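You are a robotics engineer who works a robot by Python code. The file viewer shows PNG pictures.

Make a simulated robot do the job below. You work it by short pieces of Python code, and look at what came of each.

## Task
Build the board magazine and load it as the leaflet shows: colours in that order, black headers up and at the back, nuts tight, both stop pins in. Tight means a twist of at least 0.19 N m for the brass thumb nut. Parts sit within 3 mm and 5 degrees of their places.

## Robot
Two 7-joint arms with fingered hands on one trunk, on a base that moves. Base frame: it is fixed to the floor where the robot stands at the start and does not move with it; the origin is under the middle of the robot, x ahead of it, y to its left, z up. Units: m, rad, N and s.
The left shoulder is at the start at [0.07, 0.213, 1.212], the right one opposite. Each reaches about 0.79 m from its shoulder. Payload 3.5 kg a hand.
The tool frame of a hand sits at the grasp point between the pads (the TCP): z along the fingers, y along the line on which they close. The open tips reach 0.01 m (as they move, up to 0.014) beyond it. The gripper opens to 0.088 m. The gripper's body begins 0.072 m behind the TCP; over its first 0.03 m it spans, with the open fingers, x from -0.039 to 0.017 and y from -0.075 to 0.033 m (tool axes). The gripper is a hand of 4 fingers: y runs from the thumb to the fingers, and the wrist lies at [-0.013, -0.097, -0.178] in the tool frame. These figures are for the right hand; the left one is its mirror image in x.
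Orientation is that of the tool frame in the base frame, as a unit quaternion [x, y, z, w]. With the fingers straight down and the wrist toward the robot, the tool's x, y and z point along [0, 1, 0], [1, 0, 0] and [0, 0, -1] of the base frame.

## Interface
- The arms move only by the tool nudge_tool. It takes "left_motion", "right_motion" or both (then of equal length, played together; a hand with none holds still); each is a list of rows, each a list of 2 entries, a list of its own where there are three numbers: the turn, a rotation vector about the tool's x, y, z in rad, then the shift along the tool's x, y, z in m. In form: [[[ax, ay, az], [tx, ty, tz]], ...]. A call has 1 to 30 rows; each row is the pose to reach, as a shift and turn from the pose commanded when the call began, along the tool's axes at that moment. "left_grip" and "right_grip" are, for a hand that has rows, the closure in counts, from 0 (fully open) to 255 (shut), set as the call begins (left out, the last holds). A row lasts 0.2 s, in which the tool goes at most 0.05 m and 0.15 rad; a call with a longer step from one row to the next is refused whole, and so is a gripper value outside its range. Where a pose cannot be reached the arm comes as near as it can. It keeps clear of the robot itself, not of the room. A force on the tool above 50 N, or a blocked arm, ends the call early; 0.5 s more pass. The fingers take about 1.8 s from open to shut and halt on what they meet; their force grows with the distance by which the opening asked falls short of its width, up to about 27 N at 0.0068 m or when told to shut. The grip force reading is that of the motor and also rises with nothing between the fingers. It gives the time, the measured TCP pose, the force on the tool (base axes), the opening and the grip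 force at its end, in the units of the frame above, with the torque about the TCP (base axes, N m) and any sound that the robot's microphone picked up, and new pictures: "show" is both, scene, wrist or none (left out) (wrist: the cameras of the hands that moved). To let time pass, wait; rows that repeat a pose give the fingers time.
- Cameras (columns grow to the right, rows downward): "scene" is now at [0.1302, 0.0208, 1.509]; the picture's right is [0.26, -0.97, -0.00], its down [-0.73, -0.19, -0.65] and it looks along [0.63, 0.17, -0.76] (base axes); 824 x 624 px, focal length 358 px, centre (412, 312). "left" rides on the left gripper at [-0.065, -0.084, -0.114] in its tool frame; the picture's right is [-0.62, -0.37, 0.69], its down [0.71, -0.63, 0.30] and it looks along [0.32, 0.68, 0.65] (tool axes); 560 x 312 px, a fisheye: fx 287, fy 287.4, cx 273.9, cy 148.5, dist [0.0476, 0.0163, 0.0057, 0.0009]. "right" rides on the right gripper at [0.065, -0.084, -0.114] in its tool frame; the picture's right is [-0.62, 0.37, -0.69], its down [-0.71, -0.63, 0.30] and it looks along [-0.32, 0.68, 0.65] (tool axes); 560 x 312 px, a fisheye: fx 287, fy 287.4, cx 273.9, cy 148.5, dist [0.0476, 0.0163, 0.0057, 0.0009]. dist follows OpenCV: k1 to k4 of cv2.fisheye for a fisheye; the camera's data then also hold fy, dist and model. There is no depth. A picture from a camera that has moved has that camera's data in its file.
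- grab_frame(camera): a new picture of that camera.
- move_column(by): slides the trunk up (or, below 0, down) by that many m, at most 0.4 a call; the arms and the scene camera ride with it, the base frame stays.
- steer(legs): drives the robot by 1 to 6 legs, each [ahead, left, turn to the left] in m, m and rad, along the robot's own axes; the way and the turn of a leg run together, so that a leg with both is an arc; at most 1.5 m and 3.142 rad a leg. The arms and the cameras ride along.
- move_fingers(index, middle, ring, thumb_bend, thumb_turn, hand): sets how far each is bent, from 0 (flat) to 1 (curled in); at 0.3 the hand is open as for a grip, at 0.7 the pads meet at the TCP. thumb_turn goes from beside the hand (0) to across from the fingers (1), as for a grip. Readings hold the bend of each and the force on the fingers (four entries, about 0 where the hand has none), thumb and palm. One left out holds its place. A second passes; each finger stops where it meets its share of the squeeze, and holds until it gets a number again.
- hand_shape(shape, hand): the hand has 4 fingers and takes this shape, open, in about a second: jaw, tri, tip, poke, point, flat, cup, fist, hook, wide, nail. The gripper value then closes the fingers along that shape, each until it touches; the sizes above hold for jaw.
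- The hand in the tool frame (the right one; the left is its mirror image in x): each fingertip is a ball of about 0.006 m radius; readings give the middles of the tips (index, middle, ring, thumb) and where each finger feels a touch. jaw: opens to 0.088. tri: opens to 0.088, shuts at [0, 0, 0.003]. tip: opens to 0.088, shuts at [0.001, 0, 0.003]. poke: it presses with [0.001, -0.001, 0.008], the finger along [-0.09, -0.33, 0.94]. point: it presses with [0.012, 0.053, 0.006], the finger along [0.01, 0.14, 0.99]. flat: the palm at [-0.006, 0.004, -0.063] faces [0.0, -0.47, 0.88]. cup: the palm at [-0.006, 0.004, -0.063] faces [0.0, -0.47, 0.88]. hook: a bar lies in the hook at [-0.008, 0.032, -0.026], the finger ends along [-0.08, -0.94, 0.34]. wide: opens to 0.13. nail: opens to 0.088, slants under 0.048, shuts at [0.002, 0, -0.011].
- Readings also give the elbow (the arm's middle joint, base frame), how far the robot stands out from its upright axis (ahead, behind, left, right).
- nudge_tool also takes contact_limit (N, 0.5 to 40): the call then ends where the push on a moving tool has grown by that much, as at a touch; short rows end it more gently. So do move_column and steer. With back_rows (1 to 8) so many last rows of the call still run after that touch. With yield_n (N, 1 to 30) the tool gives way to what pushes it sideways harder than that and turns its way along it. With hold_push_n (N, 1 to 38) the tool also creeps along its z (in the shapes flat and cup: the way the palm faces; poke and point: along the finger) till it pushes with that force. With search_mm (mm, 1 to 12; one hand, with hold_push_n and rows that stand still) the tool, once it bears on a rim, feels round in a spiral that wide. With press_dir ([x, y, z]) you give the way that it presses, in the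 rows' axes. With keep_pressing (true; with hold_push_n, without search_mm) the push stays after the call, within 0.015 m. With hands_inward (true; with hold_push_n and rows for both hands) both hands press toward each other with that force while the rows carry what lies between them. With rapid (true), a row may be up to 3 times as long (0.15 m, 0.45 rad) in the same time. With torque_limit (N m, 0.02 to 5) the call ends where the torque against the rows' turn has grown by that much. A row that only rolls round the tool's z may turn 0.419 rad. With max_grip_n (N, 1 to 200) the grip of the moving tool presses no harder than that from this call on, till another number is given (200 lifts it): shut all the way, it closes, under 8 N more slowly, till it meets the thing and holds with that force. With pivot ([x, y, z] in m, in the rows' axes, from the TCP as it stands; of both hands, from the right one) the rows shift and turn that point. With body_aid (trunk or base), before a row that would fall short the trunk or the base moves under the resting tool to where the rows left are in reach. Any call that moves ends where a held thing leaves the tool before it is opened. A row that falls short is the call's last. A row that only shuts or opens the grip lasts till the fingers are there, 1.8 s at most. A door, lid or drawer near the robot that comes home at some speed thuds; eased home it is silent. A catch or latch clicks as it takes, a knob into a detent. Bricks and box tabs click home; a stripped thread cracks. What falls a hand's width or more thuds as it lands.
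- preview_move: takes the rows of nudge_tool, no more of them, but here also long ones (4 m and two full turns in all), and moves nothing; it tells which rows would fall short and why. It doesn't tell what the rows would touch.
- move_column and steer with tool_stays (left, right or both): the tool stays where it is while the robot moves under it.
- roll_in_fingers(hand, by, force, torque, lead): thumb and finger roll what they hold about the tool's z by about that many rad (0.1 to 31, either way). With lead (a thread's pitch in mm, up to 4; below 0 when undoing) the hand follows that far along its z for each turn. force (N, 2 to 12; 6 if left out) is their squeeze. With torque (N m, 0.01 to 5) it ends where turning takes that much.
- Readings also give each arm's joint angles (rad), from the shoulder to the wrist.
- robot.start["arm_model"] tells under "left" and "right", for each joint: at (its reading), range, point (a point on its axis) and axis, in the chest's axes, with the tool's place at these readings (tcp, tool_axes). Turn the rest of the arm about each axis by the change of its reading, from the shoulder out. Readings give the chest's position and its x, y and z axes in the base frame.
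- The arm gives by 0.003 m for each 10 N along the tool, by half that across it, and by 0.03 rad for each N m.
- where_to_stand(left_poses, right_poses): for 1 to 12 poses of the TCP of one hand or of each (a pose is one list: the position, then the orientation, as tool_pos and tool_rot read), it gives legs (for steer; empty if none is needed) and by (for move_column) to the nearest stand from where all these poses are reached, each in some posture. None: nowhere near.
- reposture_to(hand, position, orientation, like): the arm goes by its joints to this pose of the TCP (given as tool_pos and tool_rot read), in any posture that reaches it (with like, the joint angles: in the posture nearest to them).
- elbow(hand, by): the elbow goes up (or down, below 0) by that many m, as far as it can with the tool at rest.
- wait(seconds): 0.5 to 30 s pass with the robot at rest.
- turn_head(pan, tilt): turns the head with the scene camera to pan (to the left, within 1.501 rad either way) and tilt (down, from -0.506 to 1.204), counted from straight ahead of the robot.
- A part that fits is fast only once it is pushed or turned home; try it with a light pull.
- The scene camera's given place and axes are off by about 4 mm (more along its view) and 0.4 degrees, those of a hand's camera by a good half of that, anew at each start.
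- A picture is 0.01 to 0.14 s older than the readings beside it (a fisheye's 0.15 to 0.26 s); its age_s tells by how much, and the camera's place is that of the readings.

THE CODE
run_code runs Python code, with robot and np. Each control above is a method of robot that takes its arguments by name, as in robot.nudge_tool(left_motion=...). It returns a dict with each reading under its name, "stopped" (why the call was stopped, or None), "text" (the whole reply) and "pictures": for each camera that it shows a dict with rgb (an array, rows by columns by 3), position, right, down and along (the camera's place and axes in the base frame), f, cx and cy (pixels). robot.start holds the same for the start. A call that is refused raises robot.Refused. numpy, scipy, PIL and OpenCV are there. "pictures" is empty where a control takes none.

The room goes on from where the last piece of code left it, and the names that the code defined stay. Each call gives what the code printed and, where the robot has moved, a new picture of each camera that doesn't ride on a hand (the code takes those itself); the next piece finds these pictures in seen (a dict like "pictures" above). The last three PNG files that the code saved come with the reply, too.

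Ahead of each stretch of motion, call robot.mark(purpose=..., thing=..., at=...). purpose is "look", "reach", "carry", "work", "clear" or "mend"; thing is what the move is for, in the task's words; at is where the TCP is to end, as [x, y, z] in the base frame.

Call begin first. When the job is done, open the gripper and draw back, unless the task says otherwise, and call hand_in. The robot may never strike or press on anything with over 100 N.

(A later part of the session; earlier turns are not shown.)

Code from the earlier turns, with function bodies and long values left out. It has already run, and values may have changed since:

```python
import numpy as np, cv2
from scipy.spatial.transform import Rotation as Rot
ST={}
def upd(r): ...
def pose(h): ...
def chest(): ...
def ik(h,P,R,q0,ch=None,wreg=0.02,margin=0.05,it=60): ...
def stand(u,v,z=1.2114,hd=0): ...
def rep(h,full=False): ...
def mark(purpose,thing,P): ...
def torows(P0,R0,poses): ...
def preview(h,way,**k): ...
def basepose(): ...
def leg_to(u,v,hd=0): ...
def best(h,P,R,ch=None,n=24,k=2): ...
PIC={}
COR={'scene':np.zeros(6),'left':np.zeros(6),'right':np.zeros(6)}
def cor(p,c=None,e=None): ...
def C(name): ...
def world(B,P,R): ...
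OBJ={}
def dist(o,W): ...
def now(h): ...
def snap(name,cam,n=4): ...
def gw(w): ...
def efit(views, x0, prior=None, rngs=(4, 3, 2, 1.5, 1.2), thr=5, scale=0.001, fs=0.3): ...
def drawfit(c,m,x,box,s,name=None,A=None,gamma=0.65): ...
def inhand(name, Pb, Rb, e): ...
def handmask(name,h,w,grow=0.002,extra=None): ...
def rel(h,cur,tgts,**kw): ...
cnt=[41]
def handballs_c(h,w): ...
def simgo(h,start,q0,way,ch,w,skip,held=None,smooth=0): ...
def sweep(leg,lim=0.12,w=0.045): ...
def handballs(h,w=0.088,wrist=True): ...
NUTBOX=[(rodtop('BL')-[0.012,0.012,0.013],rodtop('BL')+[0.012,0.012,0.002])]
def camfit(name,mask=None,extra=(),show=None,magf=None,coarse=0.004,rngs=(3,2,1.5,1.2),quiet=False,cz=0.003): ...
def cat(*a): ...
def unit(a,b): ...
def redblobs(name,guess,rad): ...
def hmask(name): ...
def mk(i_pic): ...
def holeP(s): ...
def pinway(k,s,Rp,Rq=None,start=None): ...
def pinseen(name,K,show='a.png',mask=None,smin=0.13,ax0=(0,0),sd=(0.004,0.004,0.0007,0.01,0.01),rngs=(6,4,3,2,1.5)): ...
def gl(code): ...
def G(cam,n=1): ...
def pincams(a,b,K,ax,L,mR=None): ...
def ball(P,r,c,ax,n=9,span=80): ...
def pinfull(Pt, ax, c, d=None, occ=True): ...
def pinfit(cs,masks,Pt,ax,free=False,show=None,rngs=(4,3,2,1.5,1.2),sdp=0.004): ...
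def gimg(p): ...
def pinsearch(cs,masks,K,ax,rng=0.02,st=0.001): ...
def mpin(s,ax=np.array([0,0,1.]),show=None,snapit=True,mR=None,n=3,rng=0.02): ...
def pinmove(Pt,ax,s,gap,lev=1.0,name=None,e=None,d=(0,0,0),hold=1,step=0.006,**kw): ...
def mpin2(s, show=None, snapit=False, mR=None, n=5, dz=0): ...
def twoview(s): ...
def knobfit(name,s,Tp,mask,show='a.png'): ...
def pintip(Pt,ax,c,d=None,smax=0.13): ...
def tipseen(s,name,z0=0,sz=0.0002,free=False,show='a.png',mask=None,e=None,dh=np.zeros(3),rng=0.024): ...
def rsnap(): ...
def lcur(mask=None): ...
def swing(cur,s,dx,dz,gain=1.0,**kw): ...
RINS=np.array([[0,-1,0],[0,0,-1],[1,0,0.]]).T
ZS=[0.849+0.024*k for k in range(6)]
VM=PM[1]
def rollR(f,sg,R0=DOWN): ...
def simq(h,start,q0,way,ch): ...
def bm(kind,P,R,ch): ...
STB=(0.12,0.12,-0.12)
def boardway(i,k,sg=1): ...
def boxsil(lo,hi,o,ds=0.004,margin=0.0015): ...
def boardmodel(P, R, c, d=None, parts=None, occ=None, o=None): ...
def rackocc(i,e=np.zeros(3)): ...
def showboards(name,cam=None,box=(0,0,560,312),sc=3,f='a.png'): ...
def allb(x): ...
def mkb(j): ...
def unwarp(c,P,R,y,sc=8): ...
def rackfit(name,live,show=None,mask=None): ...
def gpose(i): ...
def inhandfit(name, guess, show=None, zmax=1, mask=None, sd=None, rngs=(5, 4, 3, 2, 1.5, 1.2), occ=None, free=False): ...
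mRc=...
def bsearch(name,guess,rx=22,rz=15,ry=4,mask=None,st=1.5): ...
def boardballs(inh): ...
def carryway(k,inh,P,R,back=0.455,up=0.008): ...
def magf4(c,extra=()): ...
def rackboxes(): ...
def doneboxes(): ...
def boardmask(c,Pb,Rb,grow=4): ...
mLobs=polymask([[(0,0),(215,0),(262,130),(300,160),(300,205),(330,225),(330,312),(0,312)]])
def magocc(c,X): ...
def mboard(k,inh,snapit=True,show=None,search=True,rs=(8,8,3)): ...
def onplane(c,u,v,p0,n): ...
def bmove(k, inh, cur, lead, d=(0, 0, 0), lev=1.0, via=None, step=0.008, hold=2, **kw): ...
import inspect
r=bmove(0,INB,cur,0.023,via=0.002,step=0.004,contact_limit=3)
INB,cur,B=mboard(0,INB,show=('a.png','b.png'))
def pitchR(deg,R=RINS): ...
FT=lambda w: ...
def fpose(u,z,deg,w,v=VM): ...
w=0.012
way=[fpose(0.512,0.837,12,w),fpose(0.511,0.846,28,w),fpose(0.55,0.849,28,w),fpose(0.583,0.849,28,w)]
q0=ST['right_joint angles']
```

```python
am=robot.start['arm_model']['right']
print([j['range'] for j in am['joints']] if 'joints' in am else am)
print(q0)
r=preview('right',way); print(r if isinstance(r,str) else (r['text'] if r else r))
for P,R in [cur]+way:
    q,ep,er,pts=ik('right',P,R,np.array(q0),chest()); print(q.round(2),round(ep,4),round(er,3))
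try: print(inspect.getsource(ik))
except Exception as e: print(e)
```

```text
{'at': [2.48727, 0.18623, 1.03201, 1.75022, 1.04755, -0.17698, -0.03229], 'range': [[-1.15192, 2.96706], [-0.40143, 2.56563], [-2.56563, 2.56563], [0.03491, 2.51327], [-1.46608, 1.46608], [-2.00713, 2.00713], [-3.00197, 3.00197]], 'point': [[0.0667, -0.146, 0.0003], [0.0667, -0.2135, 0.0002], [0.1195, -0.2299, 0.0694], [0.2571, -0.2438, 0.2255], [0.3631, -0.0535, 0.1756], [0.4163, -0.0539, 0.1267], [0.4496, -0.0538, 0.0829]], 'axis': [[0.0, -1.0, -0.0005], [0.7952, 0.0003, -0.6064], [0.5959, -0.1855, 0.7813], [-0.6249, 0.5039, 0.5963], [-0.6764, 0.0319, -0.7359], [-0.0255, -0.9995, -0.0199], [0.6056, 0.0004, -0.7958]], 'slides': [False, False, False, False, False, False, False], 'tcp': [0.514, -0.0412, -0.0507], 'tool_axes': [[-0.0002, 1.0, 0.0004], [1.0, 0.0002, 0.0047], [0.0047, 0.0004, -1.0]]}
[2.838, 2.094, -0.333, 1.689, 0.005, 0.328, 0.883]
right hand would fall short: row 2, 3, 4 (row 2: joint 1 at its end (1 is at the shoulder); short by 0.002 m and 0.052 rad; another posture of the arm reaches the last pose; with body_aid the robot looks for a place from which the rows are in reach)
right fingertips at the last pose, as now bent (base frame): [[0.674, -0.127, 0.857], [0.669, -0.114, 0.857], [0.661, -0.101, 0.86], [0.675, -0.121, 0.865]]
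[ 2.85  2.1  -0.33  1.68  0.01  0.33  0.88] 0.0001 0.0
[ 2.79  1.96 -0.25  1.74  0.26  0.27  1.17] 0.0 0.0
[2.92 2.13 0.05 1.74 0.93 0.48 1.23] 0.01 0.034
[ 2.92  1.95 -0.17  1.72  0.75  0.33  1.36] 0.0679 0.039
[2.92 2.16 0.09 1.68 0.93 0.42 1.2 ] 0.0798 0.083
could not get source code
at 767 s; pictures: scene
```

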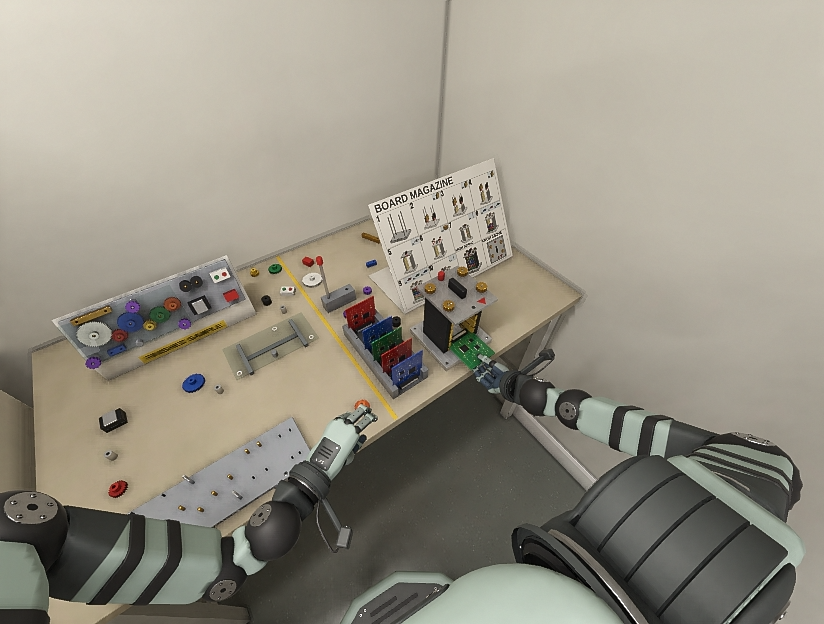

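```python
import io, contextlib
def rv(a): return Rot.from_rotvec(np.radians(a)).as_matrix()
def pushR(p,y=0,r=0): return rv([0,0,y])@rv([0,p,0])@rv([r,0,0])@RINS
def fpose(u,z,R,w,v=VM,ft=None): return np.array([u,v,z])-R@(FT(w) if ft is None else ft),R
def prev(h,way):
    with contextlib.redirect_stdout(io.StringIO()) as f: r=preview(h,way)
    t=(r if isinstance(r,str) else (r['text'] if r else f.getvalue())); return t.split('\n')[0][:170]
print(np.degrees(Rot.from_matrix(cur[1]@RINS.T).as_rotvec()))
for p in (22,28):
  for y in (-20,-10,0,10,20):
    for ro in (-10,0,10):
        R=pushR(p,y,ro); way=[fpose(0.512,0.837,pushR(12,y/3,ro/2-4),w),fpose(0.511,0.846,R,w),fpose(0.583,0.849,R,w)]
        print(p,y,ro,prev('right',way)[:130])
```

```text
[-9.2634  3.923  -1.3506]
22 -20 -10 right hand would fall short: row 3 (row 3: joint 1, 2 at its end (1 is at the shoulder); short by 0.062 m and 0.0 rad; another pos
22 -20 0 right hand would fall short: row 3 (row 3: joint 1 at its end (1 is at the shoulder); short by 0.064 m and 0.0 rad; another postur
22 -20 10 right hand would fall short: row 3 (row 3: joint 1 at its end (1 is at the shoulder); short by 0.059 m and 0.0 rad; another postur
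22 -10 -10 right hand would fall short: row 3 (row 3: joint 1 at its end (1 is at the shoulder); short by 0.057 m and 0.0 rad; another postur
22 -10 0 right hand would fall short: row 3 (row 3: joint 1 at its end (1 is at the shoulder); short by 0.059 m and 0.0 rad; another postur
22 -10 10 right hand would fall short: row 3 (row 3: joint 1 at its end (1 is at the shoulder); short by 0.059 m and 0.0 rad; another postur
22 0 -10 right hand would fall short: row 3 (row 3: joint 1 at its end (1 is at the shoulder); short by 0.053 m and 0.0 rad; another postur
22 0 0 right hand would fall short: row 3 (row 3: joint 1 at its end (1 is at the shoulder); short by 0.059 m and 0.0 rad; another postur
22 0 10 right hand would fall short: row 3 (row 3: joint 1 at its end (1 is at the shoulder); short by 0.063 m and 0.0 rad; another postur
22 10 -10 right hand would fall short: row 3 (row 3: joint 1 at its end (1 is at the shoulder); short by 0.054 m and 0.0 rad; another postur
22 10 0 right hand would fall short: row 3 (row 3: joint 1 at its end (1 is at the shoulder); short by 0.065 m and 0.0 rad; another postur
22 10 10 right hand would fall short: row 3 (row 3: joint 1 at its end (1 is at the shoulder); short by 0.074 m and 0.0 rad; another postur
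22 20 -10 right hand would fall short: row 3 (row 3: joint 1 at its end (1 is at the shoulder); short by 0.06 m and 0.0 rad; another posture
22 20 0 right hand would fall short: row 3 (row 3: joint 1 at its end (1 is at the shoulder); short by 0.073 m and 0.017 rad; another post
22 20 10 right hand would fall short: row 2, 3 (row 2: joint 1 at its end (1 is at the shoulder); short by 0.003 m and 0.087 rad; another p
28 -20 -10 right hand would fall short: row 2, 3 (row 2: joint 1 at its end (1 is at the shoulder); short by 0.002 m and 0.087 rad; another p
28 -20 0 right hand would fall short: row 2, 3 (row 2: joint 1 at its end (1 is at the shoulder); short by 0.002 m and 0.087 rad; another p
28 -20 10 right hand would fall short: row 2, 3 (row 2: joint 1 at its end (1 is at the shoulder); short by 0.002 m and 0.07 rad; another po
28 -10 -10 right hand would fall short: row 3 (row 3: joint 1 at its end (1 is at the shoulder); short by 0.072 m and 0.052 rad; another post
28 -10 0 right hand would fall short: row 2, 3 (row 2: joint 1 at its end (1 is at the shoulder); short by 0.003 m and 0.052 rad; another p
28 -10 10 right hand would fall short: row 2, 3 (row 2: joint 1 at its end (1 is at the shoulder); short by 0.001 m and 0.052 rad; another p
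28 0 -10 right hand would fall short: row 3 (row 3: joint 1 at its end (1 is at the shoulder); short by 0.072 m and 0.017 rad; another post
28 0 0 right hand would fall short: row 3 (row 3: joint 1 at its end (1 is at the shoulder); short by 0.073 m and 0.052 rad; another post
28 0 10 right hand would fall short: row 2, 3 (row 2: joint 1 at its end (1 is at the shoulder); short by 0.002 m and 0.07 rad; another po
28 10 -10 right hand would fall short: row 3 (row 3: joint 1 at its end (1 is at the shoulder); short by 0.072 m and 0.017 rad; another post
28 10 0 right hand would fall short: row 2, 3 (row 2: joint 1 at its end (1 is at the shoulder); short by 0.002 m and 0.07 rad; another po
28 10 10 right hand would fall short: row 2, 3 (row 2: joint 1 at its end (1 is at the shoulder); short by 0.003 m and 0.105 rad; another p
28 20 -10 right hand would fall short: row 3 (row 3: joint 1 at its end (1 is at the shoulder); short by 0.072 m and 0.052 rad; another post
28 20 0 right hand would fall short: row 2, 3 (row 2: joint 1 at its end (1 is at the shoulder); short by 0.003 m and 0.105 rad; another p
28 20 10 right hand would fall short: row 2, 3 (row 2: joint 1 at its end (1 is at the shoulder); short by 0.004 m and 0.157 rad; another p
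at 767 s; pictures: scene
```

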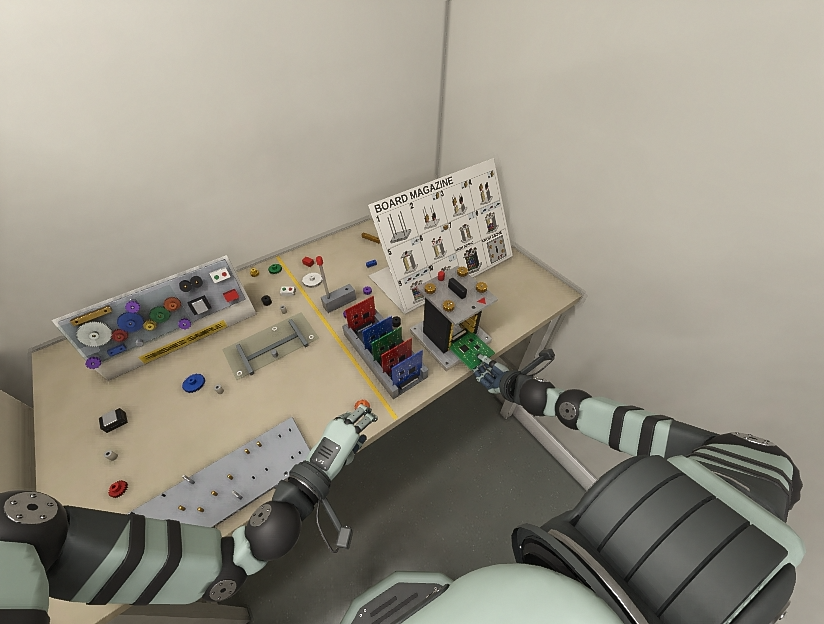

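```python
for k in range(1,6):
    way=[fpose(0.47,0.84,RINS,0),fpose(0.47,ZS[k],RINS,0),fpose(0.54,ZS[k],RINS,0),fpose(0.56,ZS[k],RINS,0),fpose(0.583,ZS[k],RINS,0)]
    print(k,prev('right',way))
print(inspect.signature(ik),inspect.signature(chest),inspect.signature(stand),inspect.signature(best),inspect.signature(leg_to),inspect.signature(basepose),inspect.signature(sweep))
print(chest(), basepose(), STB)
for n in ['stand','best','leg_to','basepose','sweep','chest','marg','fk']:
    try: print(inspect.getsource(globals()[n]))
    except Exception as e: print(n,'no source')
print({k:ST[k] for k in ST if 'stand' in k or 'out' in k or 'chest' in k})
```

```text
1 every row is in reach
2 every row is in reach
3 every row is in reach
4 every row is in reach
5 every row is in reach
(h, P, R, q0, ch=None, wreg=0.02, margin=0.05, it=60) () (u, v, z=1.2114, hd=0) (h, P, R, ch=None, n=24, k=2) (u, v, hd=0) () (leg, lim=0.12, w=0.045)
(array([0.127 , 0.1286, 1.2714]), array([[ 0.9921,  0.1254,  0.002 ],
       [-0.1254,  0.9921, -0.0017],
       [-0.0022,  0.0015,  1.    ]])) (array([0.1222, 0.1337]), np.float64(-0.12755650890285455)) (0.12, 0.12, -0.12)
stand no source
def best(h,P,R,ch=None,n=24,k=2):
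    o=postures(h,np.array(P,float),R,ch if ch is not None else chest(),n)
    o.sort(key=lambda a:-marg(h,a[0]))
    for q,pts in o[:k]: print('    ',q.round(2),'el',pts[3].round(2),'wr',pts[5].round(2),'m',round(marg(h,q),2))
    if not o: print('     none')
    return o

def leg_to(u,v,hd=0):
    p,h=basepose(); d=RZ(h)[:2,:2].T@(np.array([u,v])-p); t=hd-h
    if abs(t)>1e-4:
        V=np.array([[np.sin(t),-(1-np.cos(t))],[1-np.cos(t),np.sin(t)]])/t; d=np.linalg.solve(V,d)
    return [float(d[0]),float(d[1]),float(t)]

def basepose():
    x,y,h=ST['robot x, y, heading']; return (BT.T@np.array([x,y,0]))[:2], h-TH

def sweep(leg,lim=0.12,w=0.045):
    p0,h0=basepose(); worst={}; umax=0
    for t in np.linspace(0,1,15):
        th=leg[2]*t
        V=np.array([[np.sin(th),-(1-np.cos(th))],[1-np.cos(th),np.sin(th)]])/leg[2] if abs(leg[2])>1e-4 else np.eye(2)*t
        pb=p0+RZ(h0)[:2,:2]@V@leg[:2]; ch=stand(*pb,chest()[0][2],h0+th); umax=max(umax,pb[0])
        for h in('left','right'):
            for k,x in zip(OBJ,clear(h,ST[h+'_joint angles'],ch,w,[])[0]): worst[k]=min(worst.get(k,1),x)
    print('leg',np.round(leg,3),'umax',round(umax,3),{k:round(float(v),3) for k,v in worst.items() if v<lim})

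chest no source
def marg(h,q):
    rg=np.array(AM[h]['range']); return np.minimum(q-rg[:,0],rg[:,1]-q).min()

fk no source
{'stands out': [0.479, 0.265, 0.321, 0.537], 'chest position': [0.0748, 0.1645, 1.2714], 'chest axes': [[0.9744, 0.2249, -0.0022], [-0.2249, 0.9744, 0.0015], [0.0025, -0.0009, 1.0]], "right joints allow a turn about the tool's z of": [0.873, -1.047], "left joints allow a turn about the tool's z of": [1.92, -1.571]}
at 767 s; pictures: scene
```

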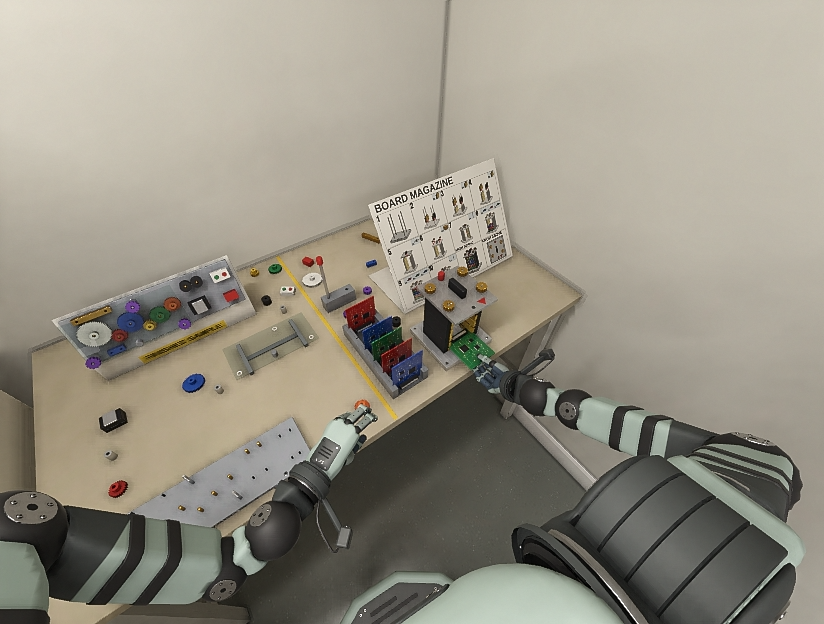

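```python
mark('clear','green board',cur[0]+[-0.024,0,-0.005])
P,R=pose('right')
r=upd(robot.nudge_tool(right_motion=torows(P,R,[(P,R),(P+[-0.002,0,-0.0003],R),(P+[-0.002,0,-0.0003],R)]),right_grip=gw(0.011)))
rep('right'); print(ST['right_finger forces'],ST['right_fingertips'],r.get('sound'))
def freeboard(k,Pb,Rb,snapit=True,show=None,sdp=0.002):
    # the board lying in its slot: fitted in both hand cameras
    if snapit: cnt[0]+=1; now('left'); now('right'); snap('L%d'%cnt[0],'left',5); snap('R%d'%cnt[0],'right',5)
    a,b='L%d'%cnt[0],'R%d'%cnt[0]; ex=NUTBOX+rackboxes()+doneboxes()
    hr=mRc|handmask(b,'right',ST['right_gripper_width'],grow=0.002); mr=hr|boardmask(C(b),Pb,Rb); hl=mLobs|handmask(a,'right',ST['right_gripper_width'],grow=0.002); ml=hl|boardmask(C(a),Pb,Rb)
    cL,eL=camfit(a,ml,ex,magf=magf4); cR,eR=camfit(b,mr,ex,magf=magf4)
    cams=[(lambda x,j=j,q=q: cor(PIC[q],COR[PIC[q]['cam']],x[6+6*j:12+6*j])) for j,q in enumerate((a,b))]
    os_=[Rb.T@(c['position']-Pb) for c in(cL,cR)]; piv=Pb+Rb@[0,0,0.085]
    def pp(x): Q=Rb@Rot.from_rotvec(x[3:6]).as_matrix(); return piv+x[:3]-Q@[0,0,0.085],Q
    bm_=[(lambda x,c,o=o: boardmodel(*pp(x),c,o=o,occ=magocc)) for o in os_]; mg=lambda x,c: magf4(c,ex)
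    x0=np.r_[np.zeros(6),eL,eR]; sd=np.r_[sdp,0.001,0.001,0.04,0.02,0.01,[.002,.002,.002,.003,.003,.003]*2]
    x,info=efit([(cams[0],mg,ml,1),(cams[1],mg,mr,1),(cams[0],bm_[0],hl,1),(cams[1],bm_[1],hr,1)],x0,prior=lambda x:(x-x0)/sd,rngs=(5,4,3,2,1.5,1.2),thr=3)
    Pb,Rb=pp(x); cur=inhand(b,Pb,Rb,x[12:18])[1]
    print('n',info['n'],'med',round(info['med'],2),'trailing edge',Pb.round(4),'dv,dz',((Pb-[0,VM,ZS[k]])[1:]*1000).round(1),'roll,pitch dn,yaw',np.degrees(Rot.from_matrix(Rb@RINS.T).as_rotvec()).round(2),'hand',cur[0].round(4))
    if show:
        for j,(f,box,sc) in enumerate(zip(show,((320,30,500,190),(60,90,330,312)),(6,4))):
            both=lambda x,c: cat(mg(x,c),bm_[j](x,c)); drawfit(cams[j](x),both,x,box,sc,f)
    return cur,(Pb,Rb)
cur,B=freeboard(0,*B,show=('a.png','b.png'))
print([(cur[0]+cur[1]@np.array(t)).round(4) for t in ST['right_fingertips']])
```

```text
right P [ 0.5314 -0.3474  0.8481] z [ 0.998 -0.022 -0.064] y [-0.067 -0.159 -0.985] F [ 0.5 -0.4  0.4] T [ 0.   -0.02  0.01] w 0.0137 gf 0.1
   q [2.829, 2.091, -0.332, 1.693, -0.002, 0.326, 0.885] elbow [ 0.114 -0.336  1.118] chest [0.1269 0.1286 1.2714] stopped None t 768.2
[0.3, 0.1, 0.1, 0.0, 0.0, 0.1] [[0.0052, 0.0124, 0.0031], [-0.01, 0.0119, 0.0027], [-0.0235, 0.0123, -0.0001], [0.0004, -0.0118, 0.0024]] None
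L140 n [278] med 0.222 [-0.2 -2.2  2.5  5.3  8.4  3.8]
R140 n [124] med 0.199 [ 2.7  0.1  1.5 -3.3  0.7 -4.2]
n [279, 126, 107, 117] med 0.22 trailing edge [ 0.5216 -0.3486  0.8438] dv,dz [-3.8 -5.2] roll,pitch dn,yaw [-0.31 -3.36  1.58] hand [ 0.5332 -0.3484  0.8479]
[array([ 0.5354, -0.3556,  0.8364]), array([ 0.5352, -0.3405,  0.8344]), array([ 0.5326, -0.3272,  0.832 ]), array([ 0.5364, -0.347 ,  0.8595])]
at 768 s; pictures: scene, a.png, b.png
```

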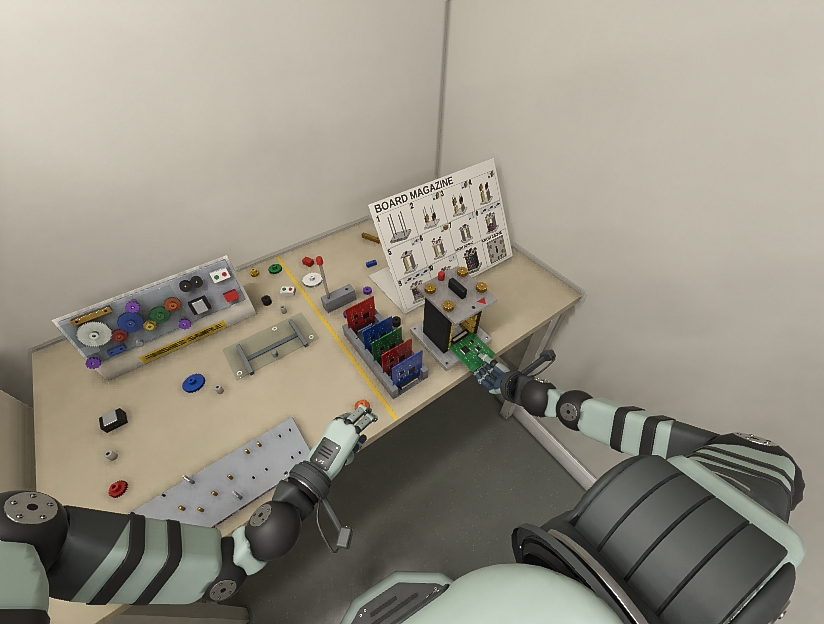

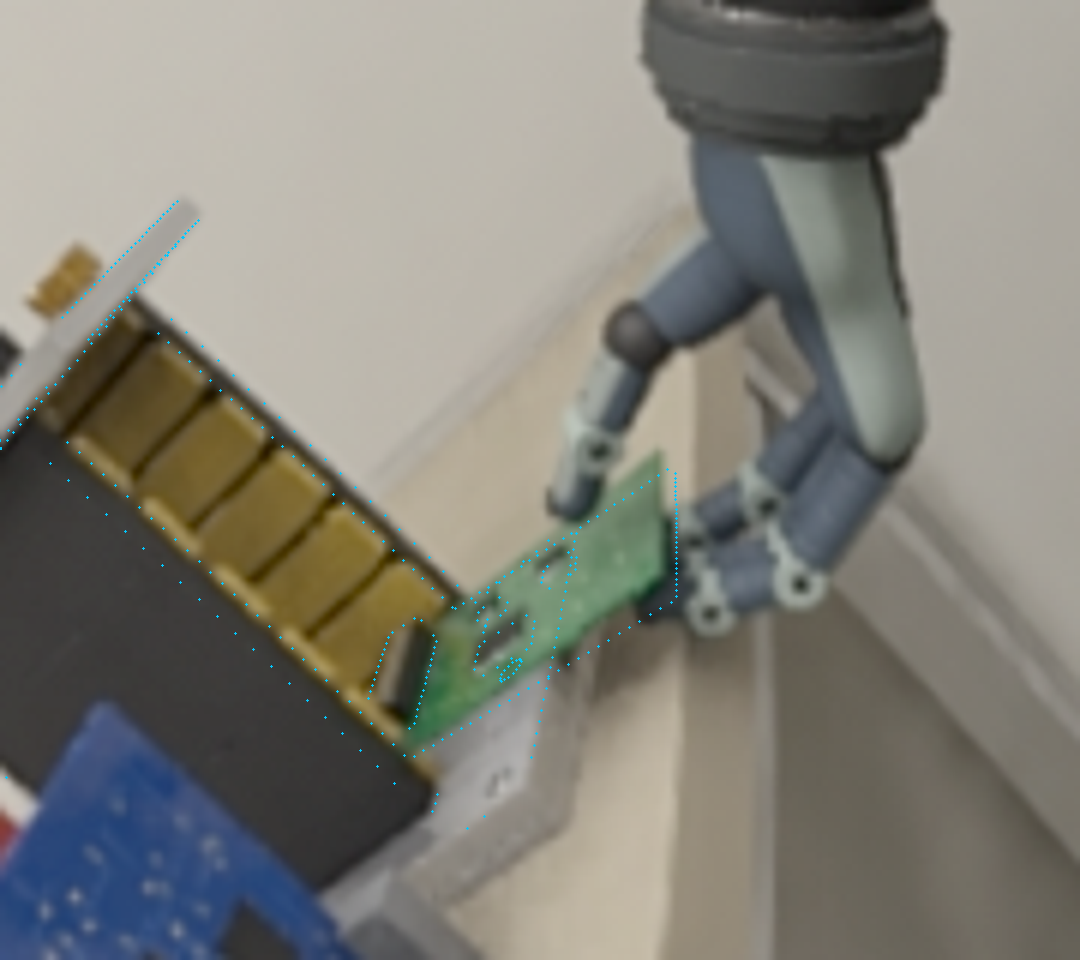

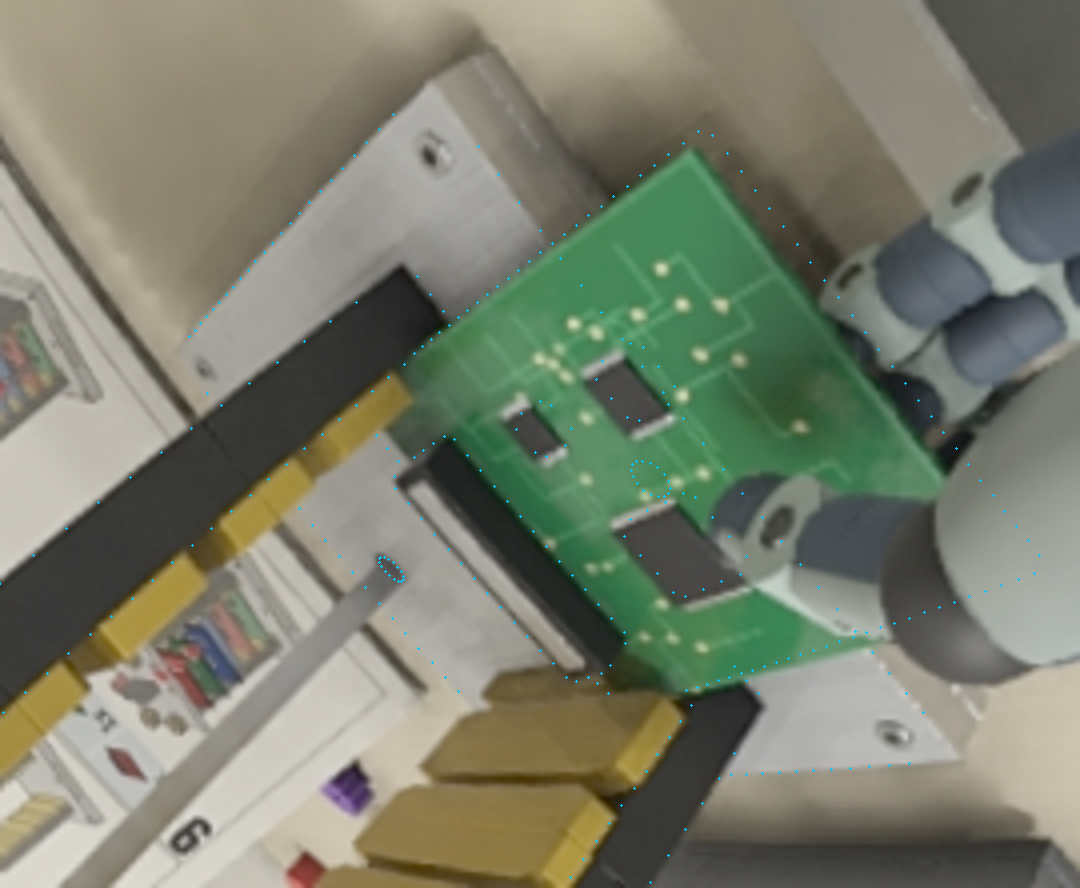

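```python
def slotpose(k,u,droop=0.0,dv=0.0,yaw=0.0):
    R=rv([0,0,yaw])@rv([0,-np.degrees(droop/(0.61-u)),0])@RINS
    return np.array([u,VM+dv,ZS[k]-droop]),R
for dr in (0.002,0.004):
    cur,B=freeboard(0,*slotpose(0,0.5248,dr,-0.002,0.9),snapit=False,show=('a.png','b.png'))
print([(cur[0]+cur[1]@np.array(t)).round(4) for t in ST['right_fingertips']])
```

```text
L140 n [278] med 0.222 [-0.2 -2.3  2.5  5.3  8.5  3.7]
R140 n [125] med 0.2 [ 2.7  0.2  1.5 -3.2  0.6 -4.3]
n [279, 126, 107, 117] med 0.22 trailing edge [ 0.5217 -0.3486  0.8438] dv,dz [-3.8 -5.2] roll,pitch dn,yaw [-0.28 -3.36  1.59] hand [ 0.5332 -0.3484  0.8479]
L140 n [277] med 0.223 [-0.2 -2.3  2.5  5.3  8.5  3.7]
R140 n [124] med 0.199 [ 2.7  0.1  1.5 -3.3  0.7 -4.2]
n [278, 126, 107, 117] med 0.22 trailing edge [ 0.5217 -0.3486  0.8438] dv,dz [-3.8 -5.2] roll,pitch dn,yaw [-0.28 -3.36  1.59] hand [ 0.5332 -0.3484  0.8479]
[array([ 0.5353, -0.3556,  0.8364]), array([ 0.5352, -0.3405,  0.8344]), array([ 0.5326, -0.3272,  0.832 ]), array([ 0.5364, -0.347 ,  0.8595])]
at 768 s; pictures: a.png, b.png
```

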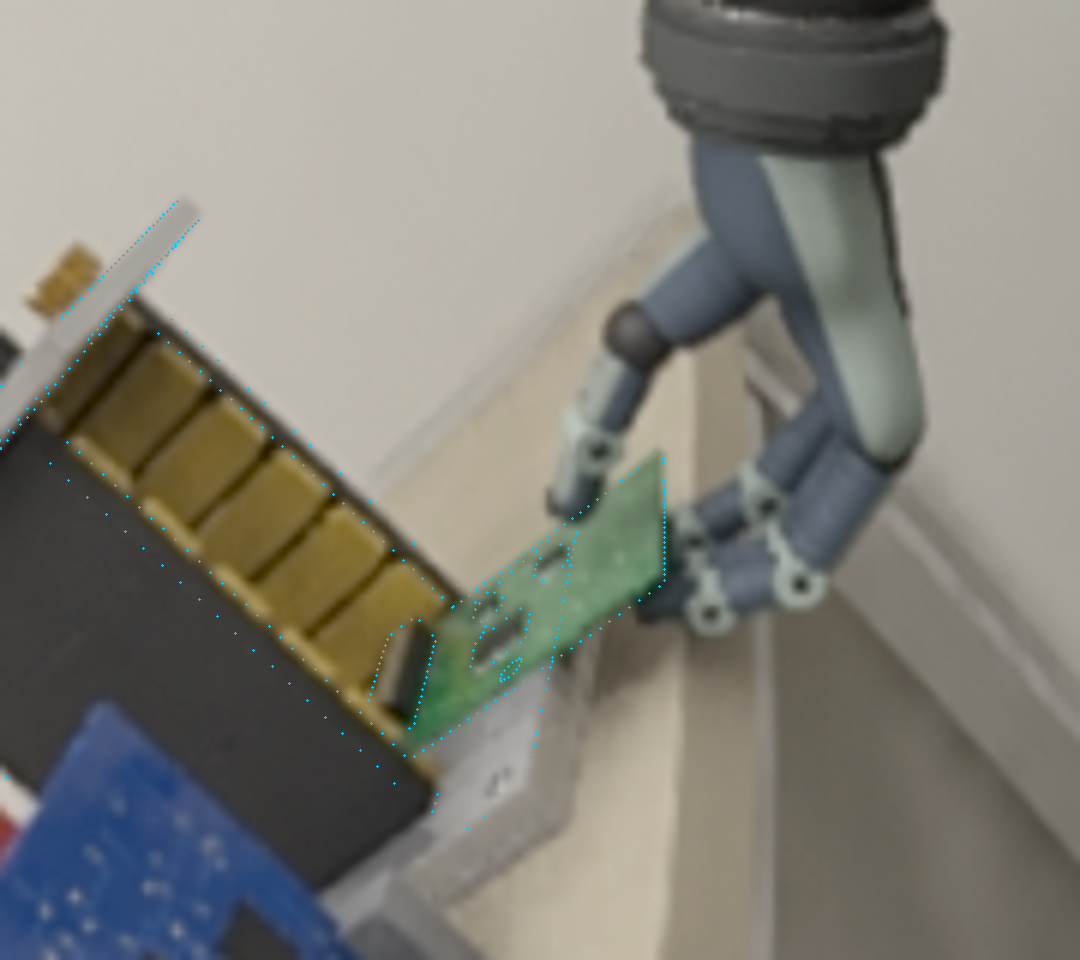

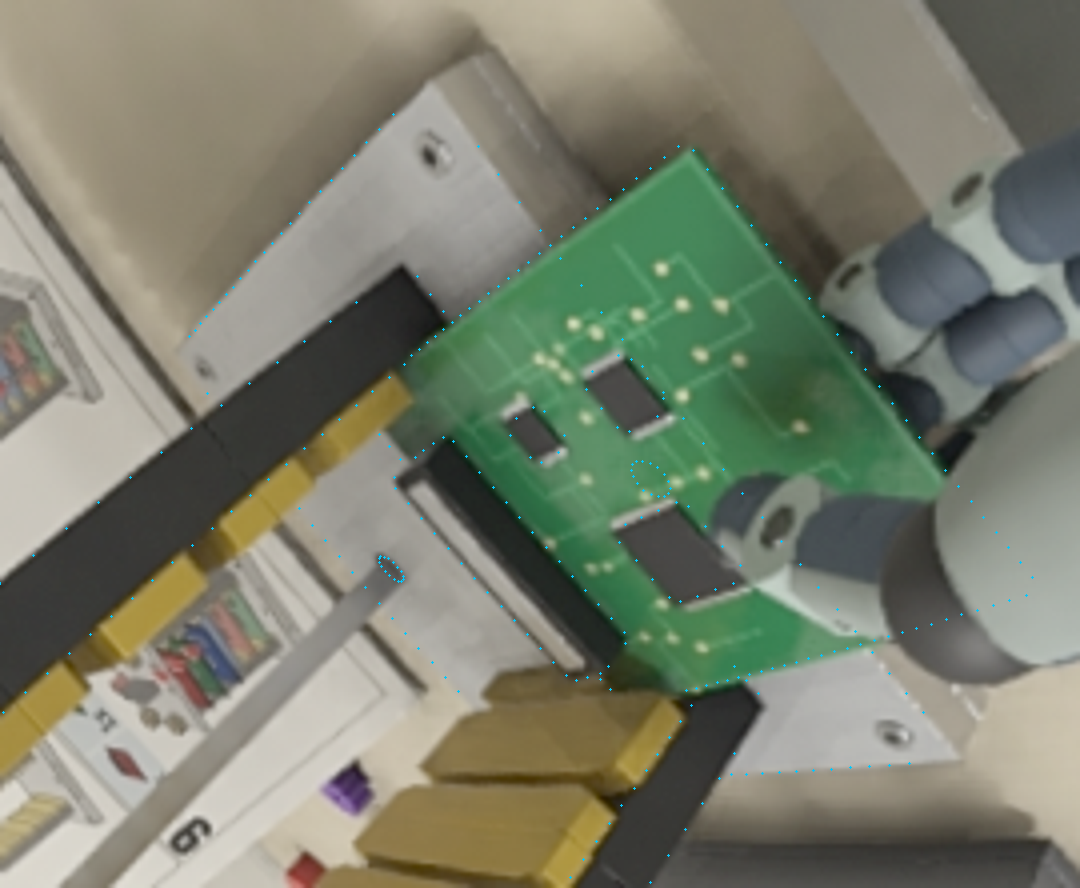

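```python
ft=np.mean(ST['right_fingertips'][:2],0); w=0.0125
R1=pushR(7,-1,1); tg=fpose(0.535,0.8312,R1,w,v=-0.348,ft=ft)
W=world(handballs_c('right',w),*tg); print(dist(OBJ['table'],W).min(), [(tg[0]+tg[1]@np.array(t)).round(4) for t in ST['right_fingertips']], tg[0])
print(prev('right',[tg]))
r=rel('right',cur,[tg],step=0.003,astep=0.05,raw=True,hold=2,contact_limit=3); rep('right'); print(ST['right_finger forces'])
cur,B=freeboard(0,*B)
cur,B=freeboard(0,*B,snapit=False,show=('a.png','b.png'))
print([(cur[0]+cur[1]@np.array(t)).round(4) for t in ST['right_fingertips']])
```

```text
-0.0009071324548305783 [array([ 0.535 , -0.3556,  0.8308]), array([ 0.535 , -0.3404,  0.8316]), array([ 0.5324, -0.3269,  0.8318]), array([ 0.5374, -0.3513,  0.855 ])] [ 0.5336 -0.3506  0.8436]
every row is in reach
right P [ 0.5319 -0.3488  0.8444] z [ 0.992 -0.015 -0.122] y [-0.121  0.025 -0.992] F [-0.4  1.5  0.6] T [-0.02 -0.05 -0.02] w 0.0131 gf 0.0
   q [2.857, 2.053, -0.286, 1.649, 0.192, 0.211, 1.098] elbow [ 0.118 -0.344  1.122] chest [0.127  0.1286 1.2714] stopped None t 769.6
[0.0, 0.0, 0.0, 0.0, 0.1, 0.0]
L141 n [278] med 0.265 [ 0.3 -2.5  3.   6.4  9.8  3.1]
R141 n [138] med 0.287 [ 2.5  0.3  0.8 -9.2  6.2 -3.7]
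n [279, 132, 113, 119] med 0.23 trailing edge [ 0.5203 -0.3489  0.8405] dv,dz [-4.1 -8.5] roll,pitch dn,yaw [-0.37 -5.63  2.07] hand [ 0.5322 -0.3512  0.8435]
L141 n [277] med 0.268 [ 0.2 -2.4  3.   6.4  9.8  3.2]
R141 n [138] med 0.287 [ 2.5  0.3  0.8 -9.2  6.2 -3.7]
n [278, 132, 113, 119] med 0.24 trailing edge [ 0.5203 -0.3489  0.8405] dv,dz [-4.1 -8.5] roll,pitch dn,yaw [-0.38 -5.63  2.08] hand [ 0.5322 -0.3512  0.8435]
[array([ 0.5336, -0.3563,  0.8307]), array([ 0.5335, -0.3411,  0.8314]), array([ 0.5309, -0.3275,  0.8316]), array([ 0.5361, -0.3518,  0.8549])]
at 770 s; pictures: scene, a.png, b.png
```

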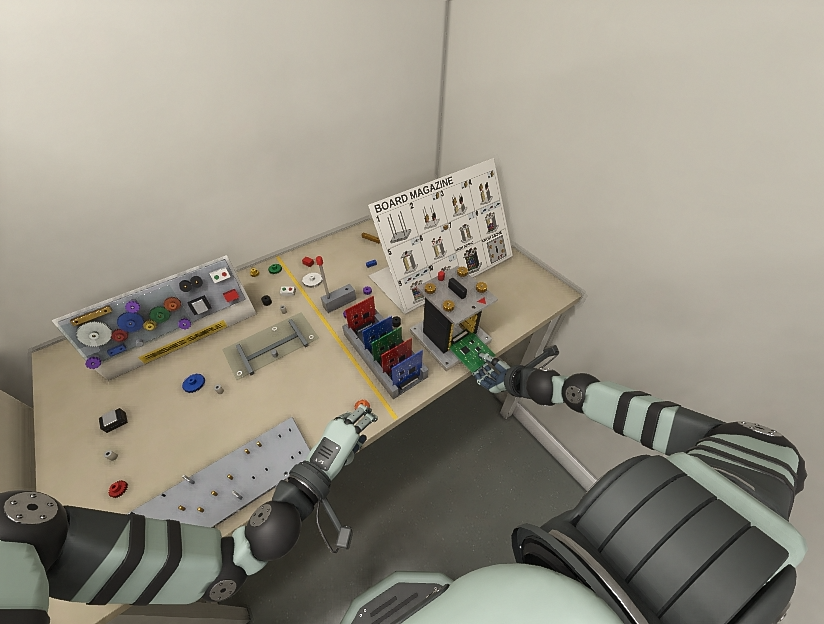

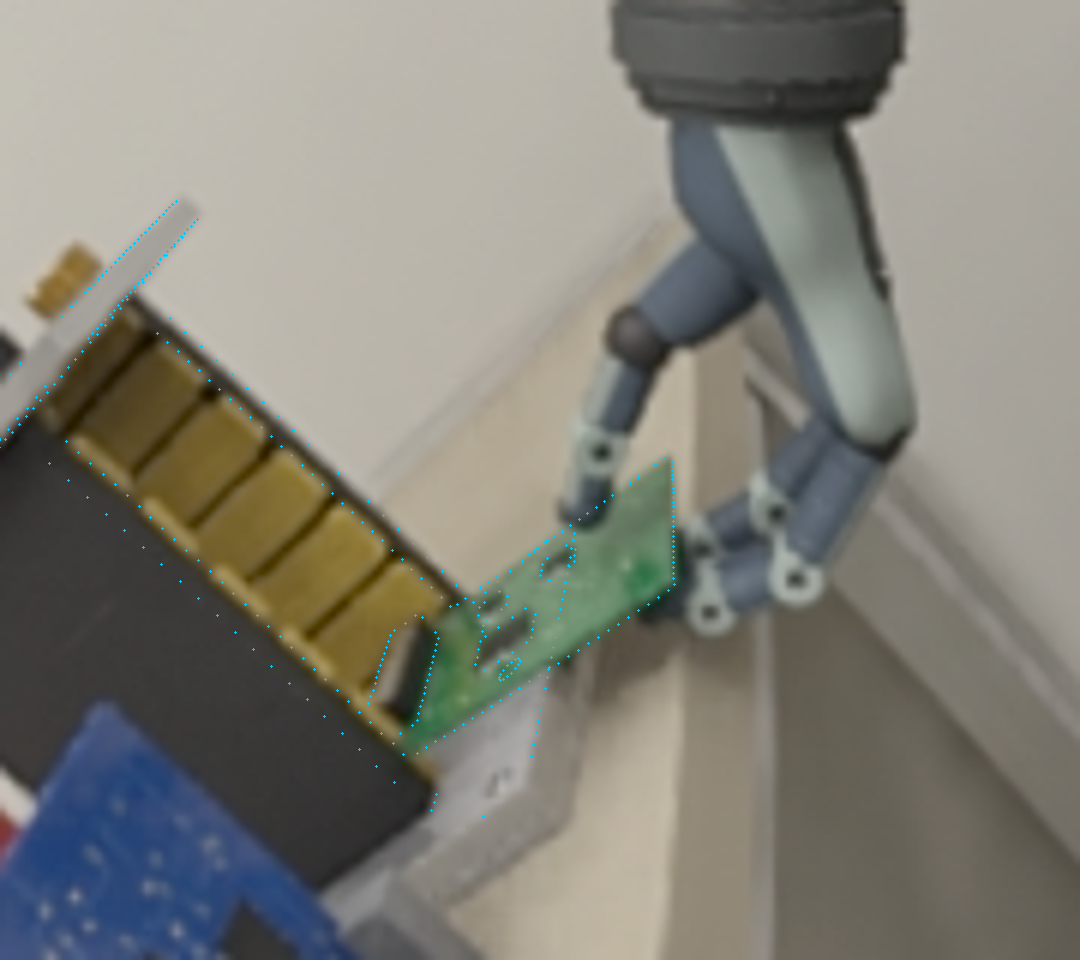

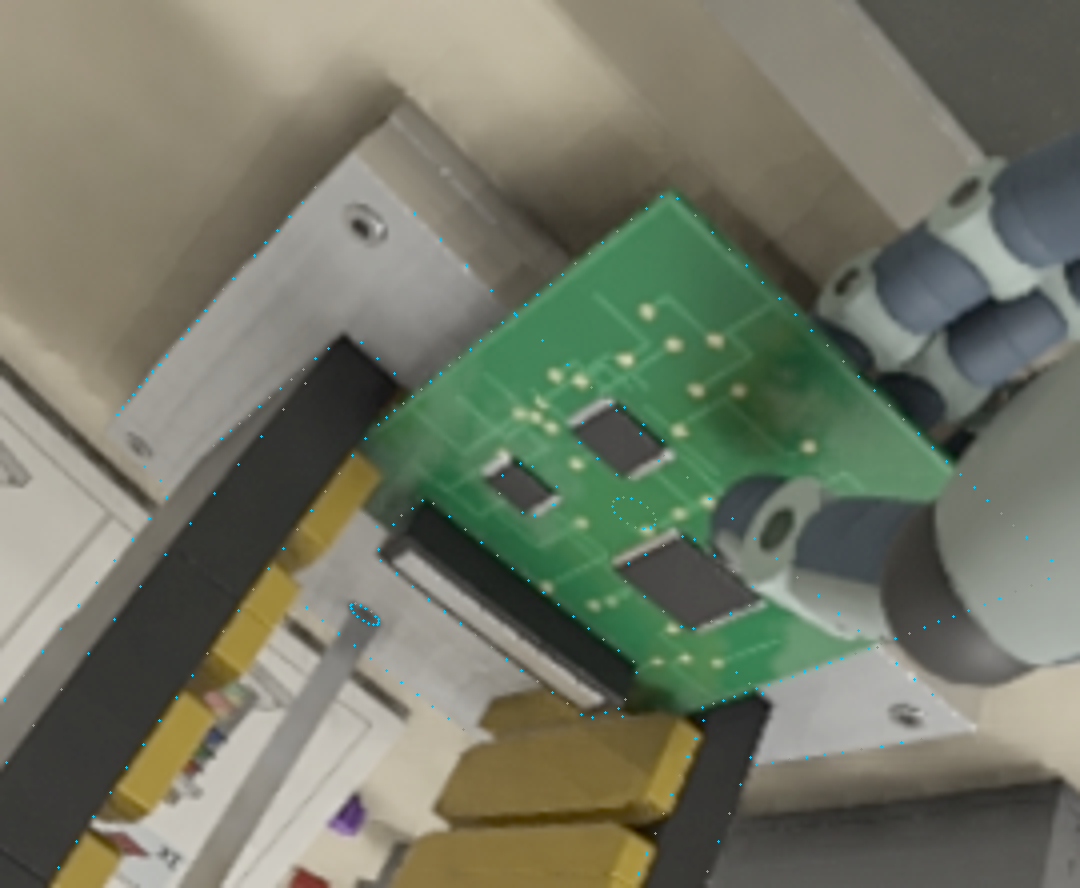

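```python
FM=np.array([-0.009,0.05,0.003]); RP=pushR(4)
back1=(cur[0]+[-0.024,0,-0.003],cur[1])
pre=fpose(0.503,0.840,RP,0,v=VM-0.002,ft=FM)
push=[fpose(u,z,RP,0,v=VM+dv,ft=FM) for u,z,dv in((0.5143,0.840,-0.002),(0.521,0.8435,-0.002),(0.531,0.8465,-0.0015),(0.546,0.848,-0.001),(0.584,0.8485,0))]
print(prev('right',[back1,pre]+push))
print(simgo('right',cur,ST['right_joint angles'],[back1],chest(),0.013,[])[:4])
print(simgo('right',pre,ST['right_joint angles'],push,chest(),0.088,[])[:4])
print(back1[0],pre[0])
```

```text
right hand would fall short: row 7 (row 7: joint 1 at its end (1 is at the shoulder); short by 0.006 m and 0.0 rad; another posture of the arm reaches the last pose; with
(array([ 2.7504,  2.0181, -0.2612,  1.6856,  0.1272,  0.2019,  1.1031]), np.float64(0.0), np.float64(0.16), {'table': (0.004, 0.5, [-0.02, 0.01, 0.0]), 'base': (0.036, 0.5, [-0.02, 0.01, 0.0])})
(array([ 2.9171,  2.2005, -0.0045,  1.682 ,  0.4551,  0.2999,  0.9752]), np.float64(0.0137), np.float64(0.05), {'table': (0.017, 0.2, [0.0, 0.05, 0.0]), 'base': (0.005, 1.0, [0.01, 0.05, -0.02]), 'tplate': (0.026, 0.8, [0.0, -0.05, 0.0]), 'rodFR': (0.034, 1.0, [0.0, 0.05, 0.0]), 'colL': (0.02, 1.0, [-0.02, 0.05, 0.0]), 'colR': (0.02, 1.0, [0.0, 0.05, 0.0]), 'rodFL': (0.034, 1.0, [-0.02, 0.05, 0.0]), 'thandle': (0.04, 1.0, [0.0, -0.05, 0.0]), 'nutFR': (0.045, 1.0, [0.0, -0.05, 0.0]), 'nutFL': (0.056, 1.0, [0.0, -0.05, 0.0])})
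[ 0.5082 -0.3512  0.8405] [ 0.5035 -0.3558  0.8901]
at 770 s; pictures: scene
```

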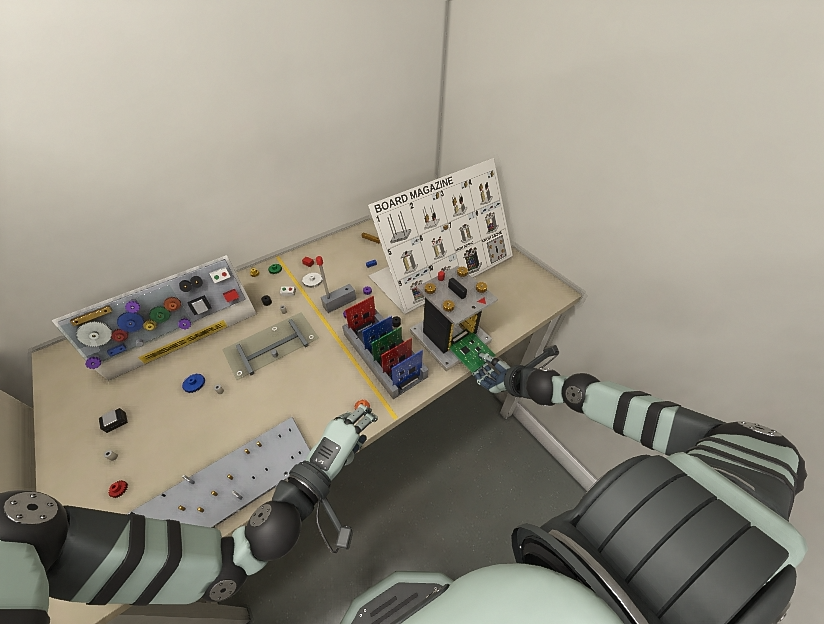

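```python
def pushway0(RP,ue=0.584):
    return [fpose(u,z,RP,0,v=VM+dv,ft=FM) for u,z,dv in((0.503,0.840,-0.002),(0.5143,0.840,-0.002),(0.521,0.8435,-0.002),(0.531,0.8465,-0.0015),(0.546,0.848,-0.001),(ue,0.8485,0))]
for p in (0,2):
  for y in (-8,0,8):
    for ro in (-8,0,8):
        RP=pushR(p,y,ro); wy=pushway0(RP,0.605); t=prev('right',[back1]+wy)
        d=dist(OBJ['base'],world(handballs_c('right',0.088),*pushway0(RP)[-1])).min()
        print(p,y,ro,round(d,4),t[t.find('short by'):][:32] if 'short by' in t else t)
```

```text
0 -8 -8 0.0011 short by 0.011 m and 0.0 rad; an
0 -8 0 0.0033 short by 0.012 m and 0.0 rad; an
0 -8 8 0.0016 short by 0.014 m and 0.0 rad; an
0 0 -8 0.0012 short by 0.011 m and 0.0 rad; an
0 0 0 0.0033 short by 0.016 m and 0.0 rad; an
0 0 8 0.0012 short by 0.022 m and 0.0 rad; an
0 8 -8 0.0016 short by 0.016 m and 0.0 rad; an
0 8 0 0.0033 short by 0.024 m and 0.0 rad; an
0 8 8 0.0012 short by 0.034 m and 0.0 rad; an
2 -8 -8 0.0018 short by 0.016 m and 0.0 rad; an
2 -8 0 0.004 short by 0.017 m and 0.0 rad; an
2 -8 8 0.0023 short by 0.019 m and 0.0 rad; an
2 0 -8 0.0019 short by 0.016 m and 0.0 rad; an
2 0 0 0.004 short by 0.021 m and 0.0 rad; an
2 0 8 0.0019 short by 0.026 m and 0.0 rad; an
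2 8 -8 0.0022 short by 0.02 m and 0.0 rad; ano
2 8 0 0.004 short by 0.029 m and 0.0 rad; an
2 8 8 0.0019 short by 0.038 m and 0.0 rad; an
at 770 s; pictures: scene
```

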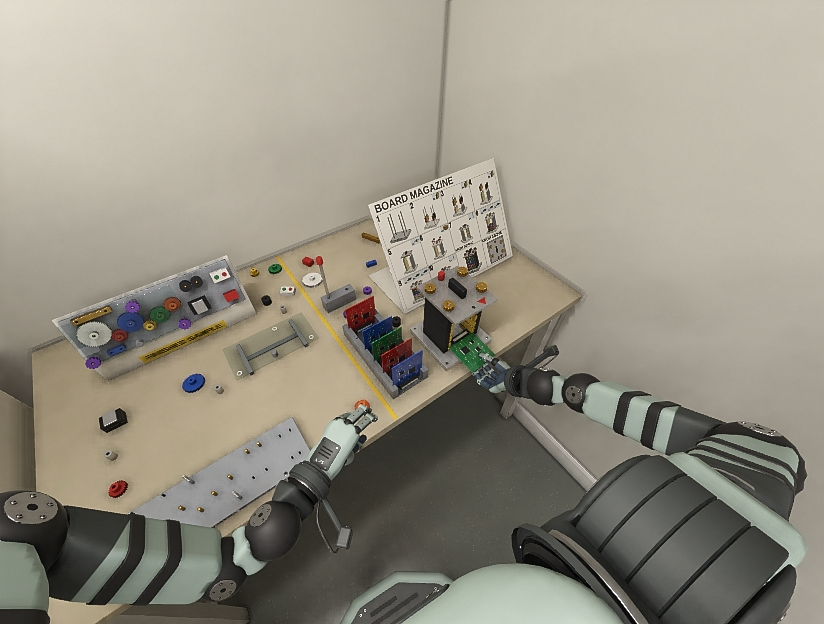

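```python
RP=pushR(0.5,-4,0); wy=pushway0(RP,0.587); print(prev('right',[back1]+wy))
r=rel('right',cur,[back1],step=0.008,raw=True); rep('right')
P,R=pose('right'); curb=(back1[0],back1[1])
mark('reach','green board',wy[0][0])
r=rel('right',curb,[wy[0]],step=0.0075,astep=0.05,raw=True,grip=0,hold=2); rep('right'); print(ST['right_fingertips'])
cur,B=freeboard(0,*B)
cur,B=freeboard(0,*B,snapit=False,show=('a.png','b.png'))
print([(cur[0]+cur[1]@np.array(t)).round(4) for t in ST['right_fingertips']])
```

```text
every row is in reach
right P [ 0.5086 -0.3483  0.841 ] z [ 0.992 -0.013 -0.122] y [-0.122  0.023 -0.992] F [-0.4 -0.5 -0.2] T [-0.04 -0.03  0.02] w 0.0131 gf 0.1
   q [2.74, 2.021, -0.258, 1.689, 0.115, 0.19, 1.103] elbow [ 0.107 -0.348  1.133] chest [0.1268 0.1285 1.2714] stopped None t 770.7
right P [ 0.5004 -0.3527  0.889 ] z [ 0.998 -0.063 -0.009] y [-0.008  0.01  -1.   ] F [ 0.2  0.3 -0.1] T [-0.01 -0.02 -0.02] w 0.0853 gf 0.2
   q [2.491, 1.936, -0.11, 1.847, -0.091, 0.229, 1.148] elbow [ 0.089 -0.355  1.169] chest [0.1268 0.1285 1.2714] stopped None t 772.7
[[0.0055, 0.0476, 0.0025], [-0.0095, 0.0496, 0.0031], [-0.0244, 0.0512, 0.0021], [-0.0009, -0.051, 0.001]]
L142 n [277] med 0.225 [-0.2 -2.4  2.9  5.9  8.8  3.5]
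R142 n [201] med 0.204 [-0.3 -1.7  5.  -3.9 11.3  1.9]
n [277, 214, 142, 109] med 0.22 trailing edge [ 0.5197 -0.3491  0.8418] dv,dz [-4.3 -7.2] roll,pitch dn,yaw [ 0.54 -5.04  2.33] hand [ 0.4975 -0.3547  0.8914]
L142 n [278] med 0.22 [-0.1 -2.5  2.9  5.8  8.7  3.4]
R142 n [201] med 0.204 [-0.3 -1.7  5.  -3.9 11.3  1.9]
n [278, 214, 142, 109] med 0.22 trailing edge [ 0.5196 -0.3491  0.8419] dv,dz [-4.3 -7.1] roll,pitch dn,yaw [ 0.61 -5.02  2.36] hand [ 0.4975 -0.3547  0.8914]
[array([ 0.4986, -0.3601,  0.8438]), array([ 0.5001, -0.3451,  0.8418]), array([ 0.5001, -0.3302,  0.8403]), array([ 0.4996, -0.3543,  0.9424])]
at 773 s; pictures: scene, a.png, b.png
```

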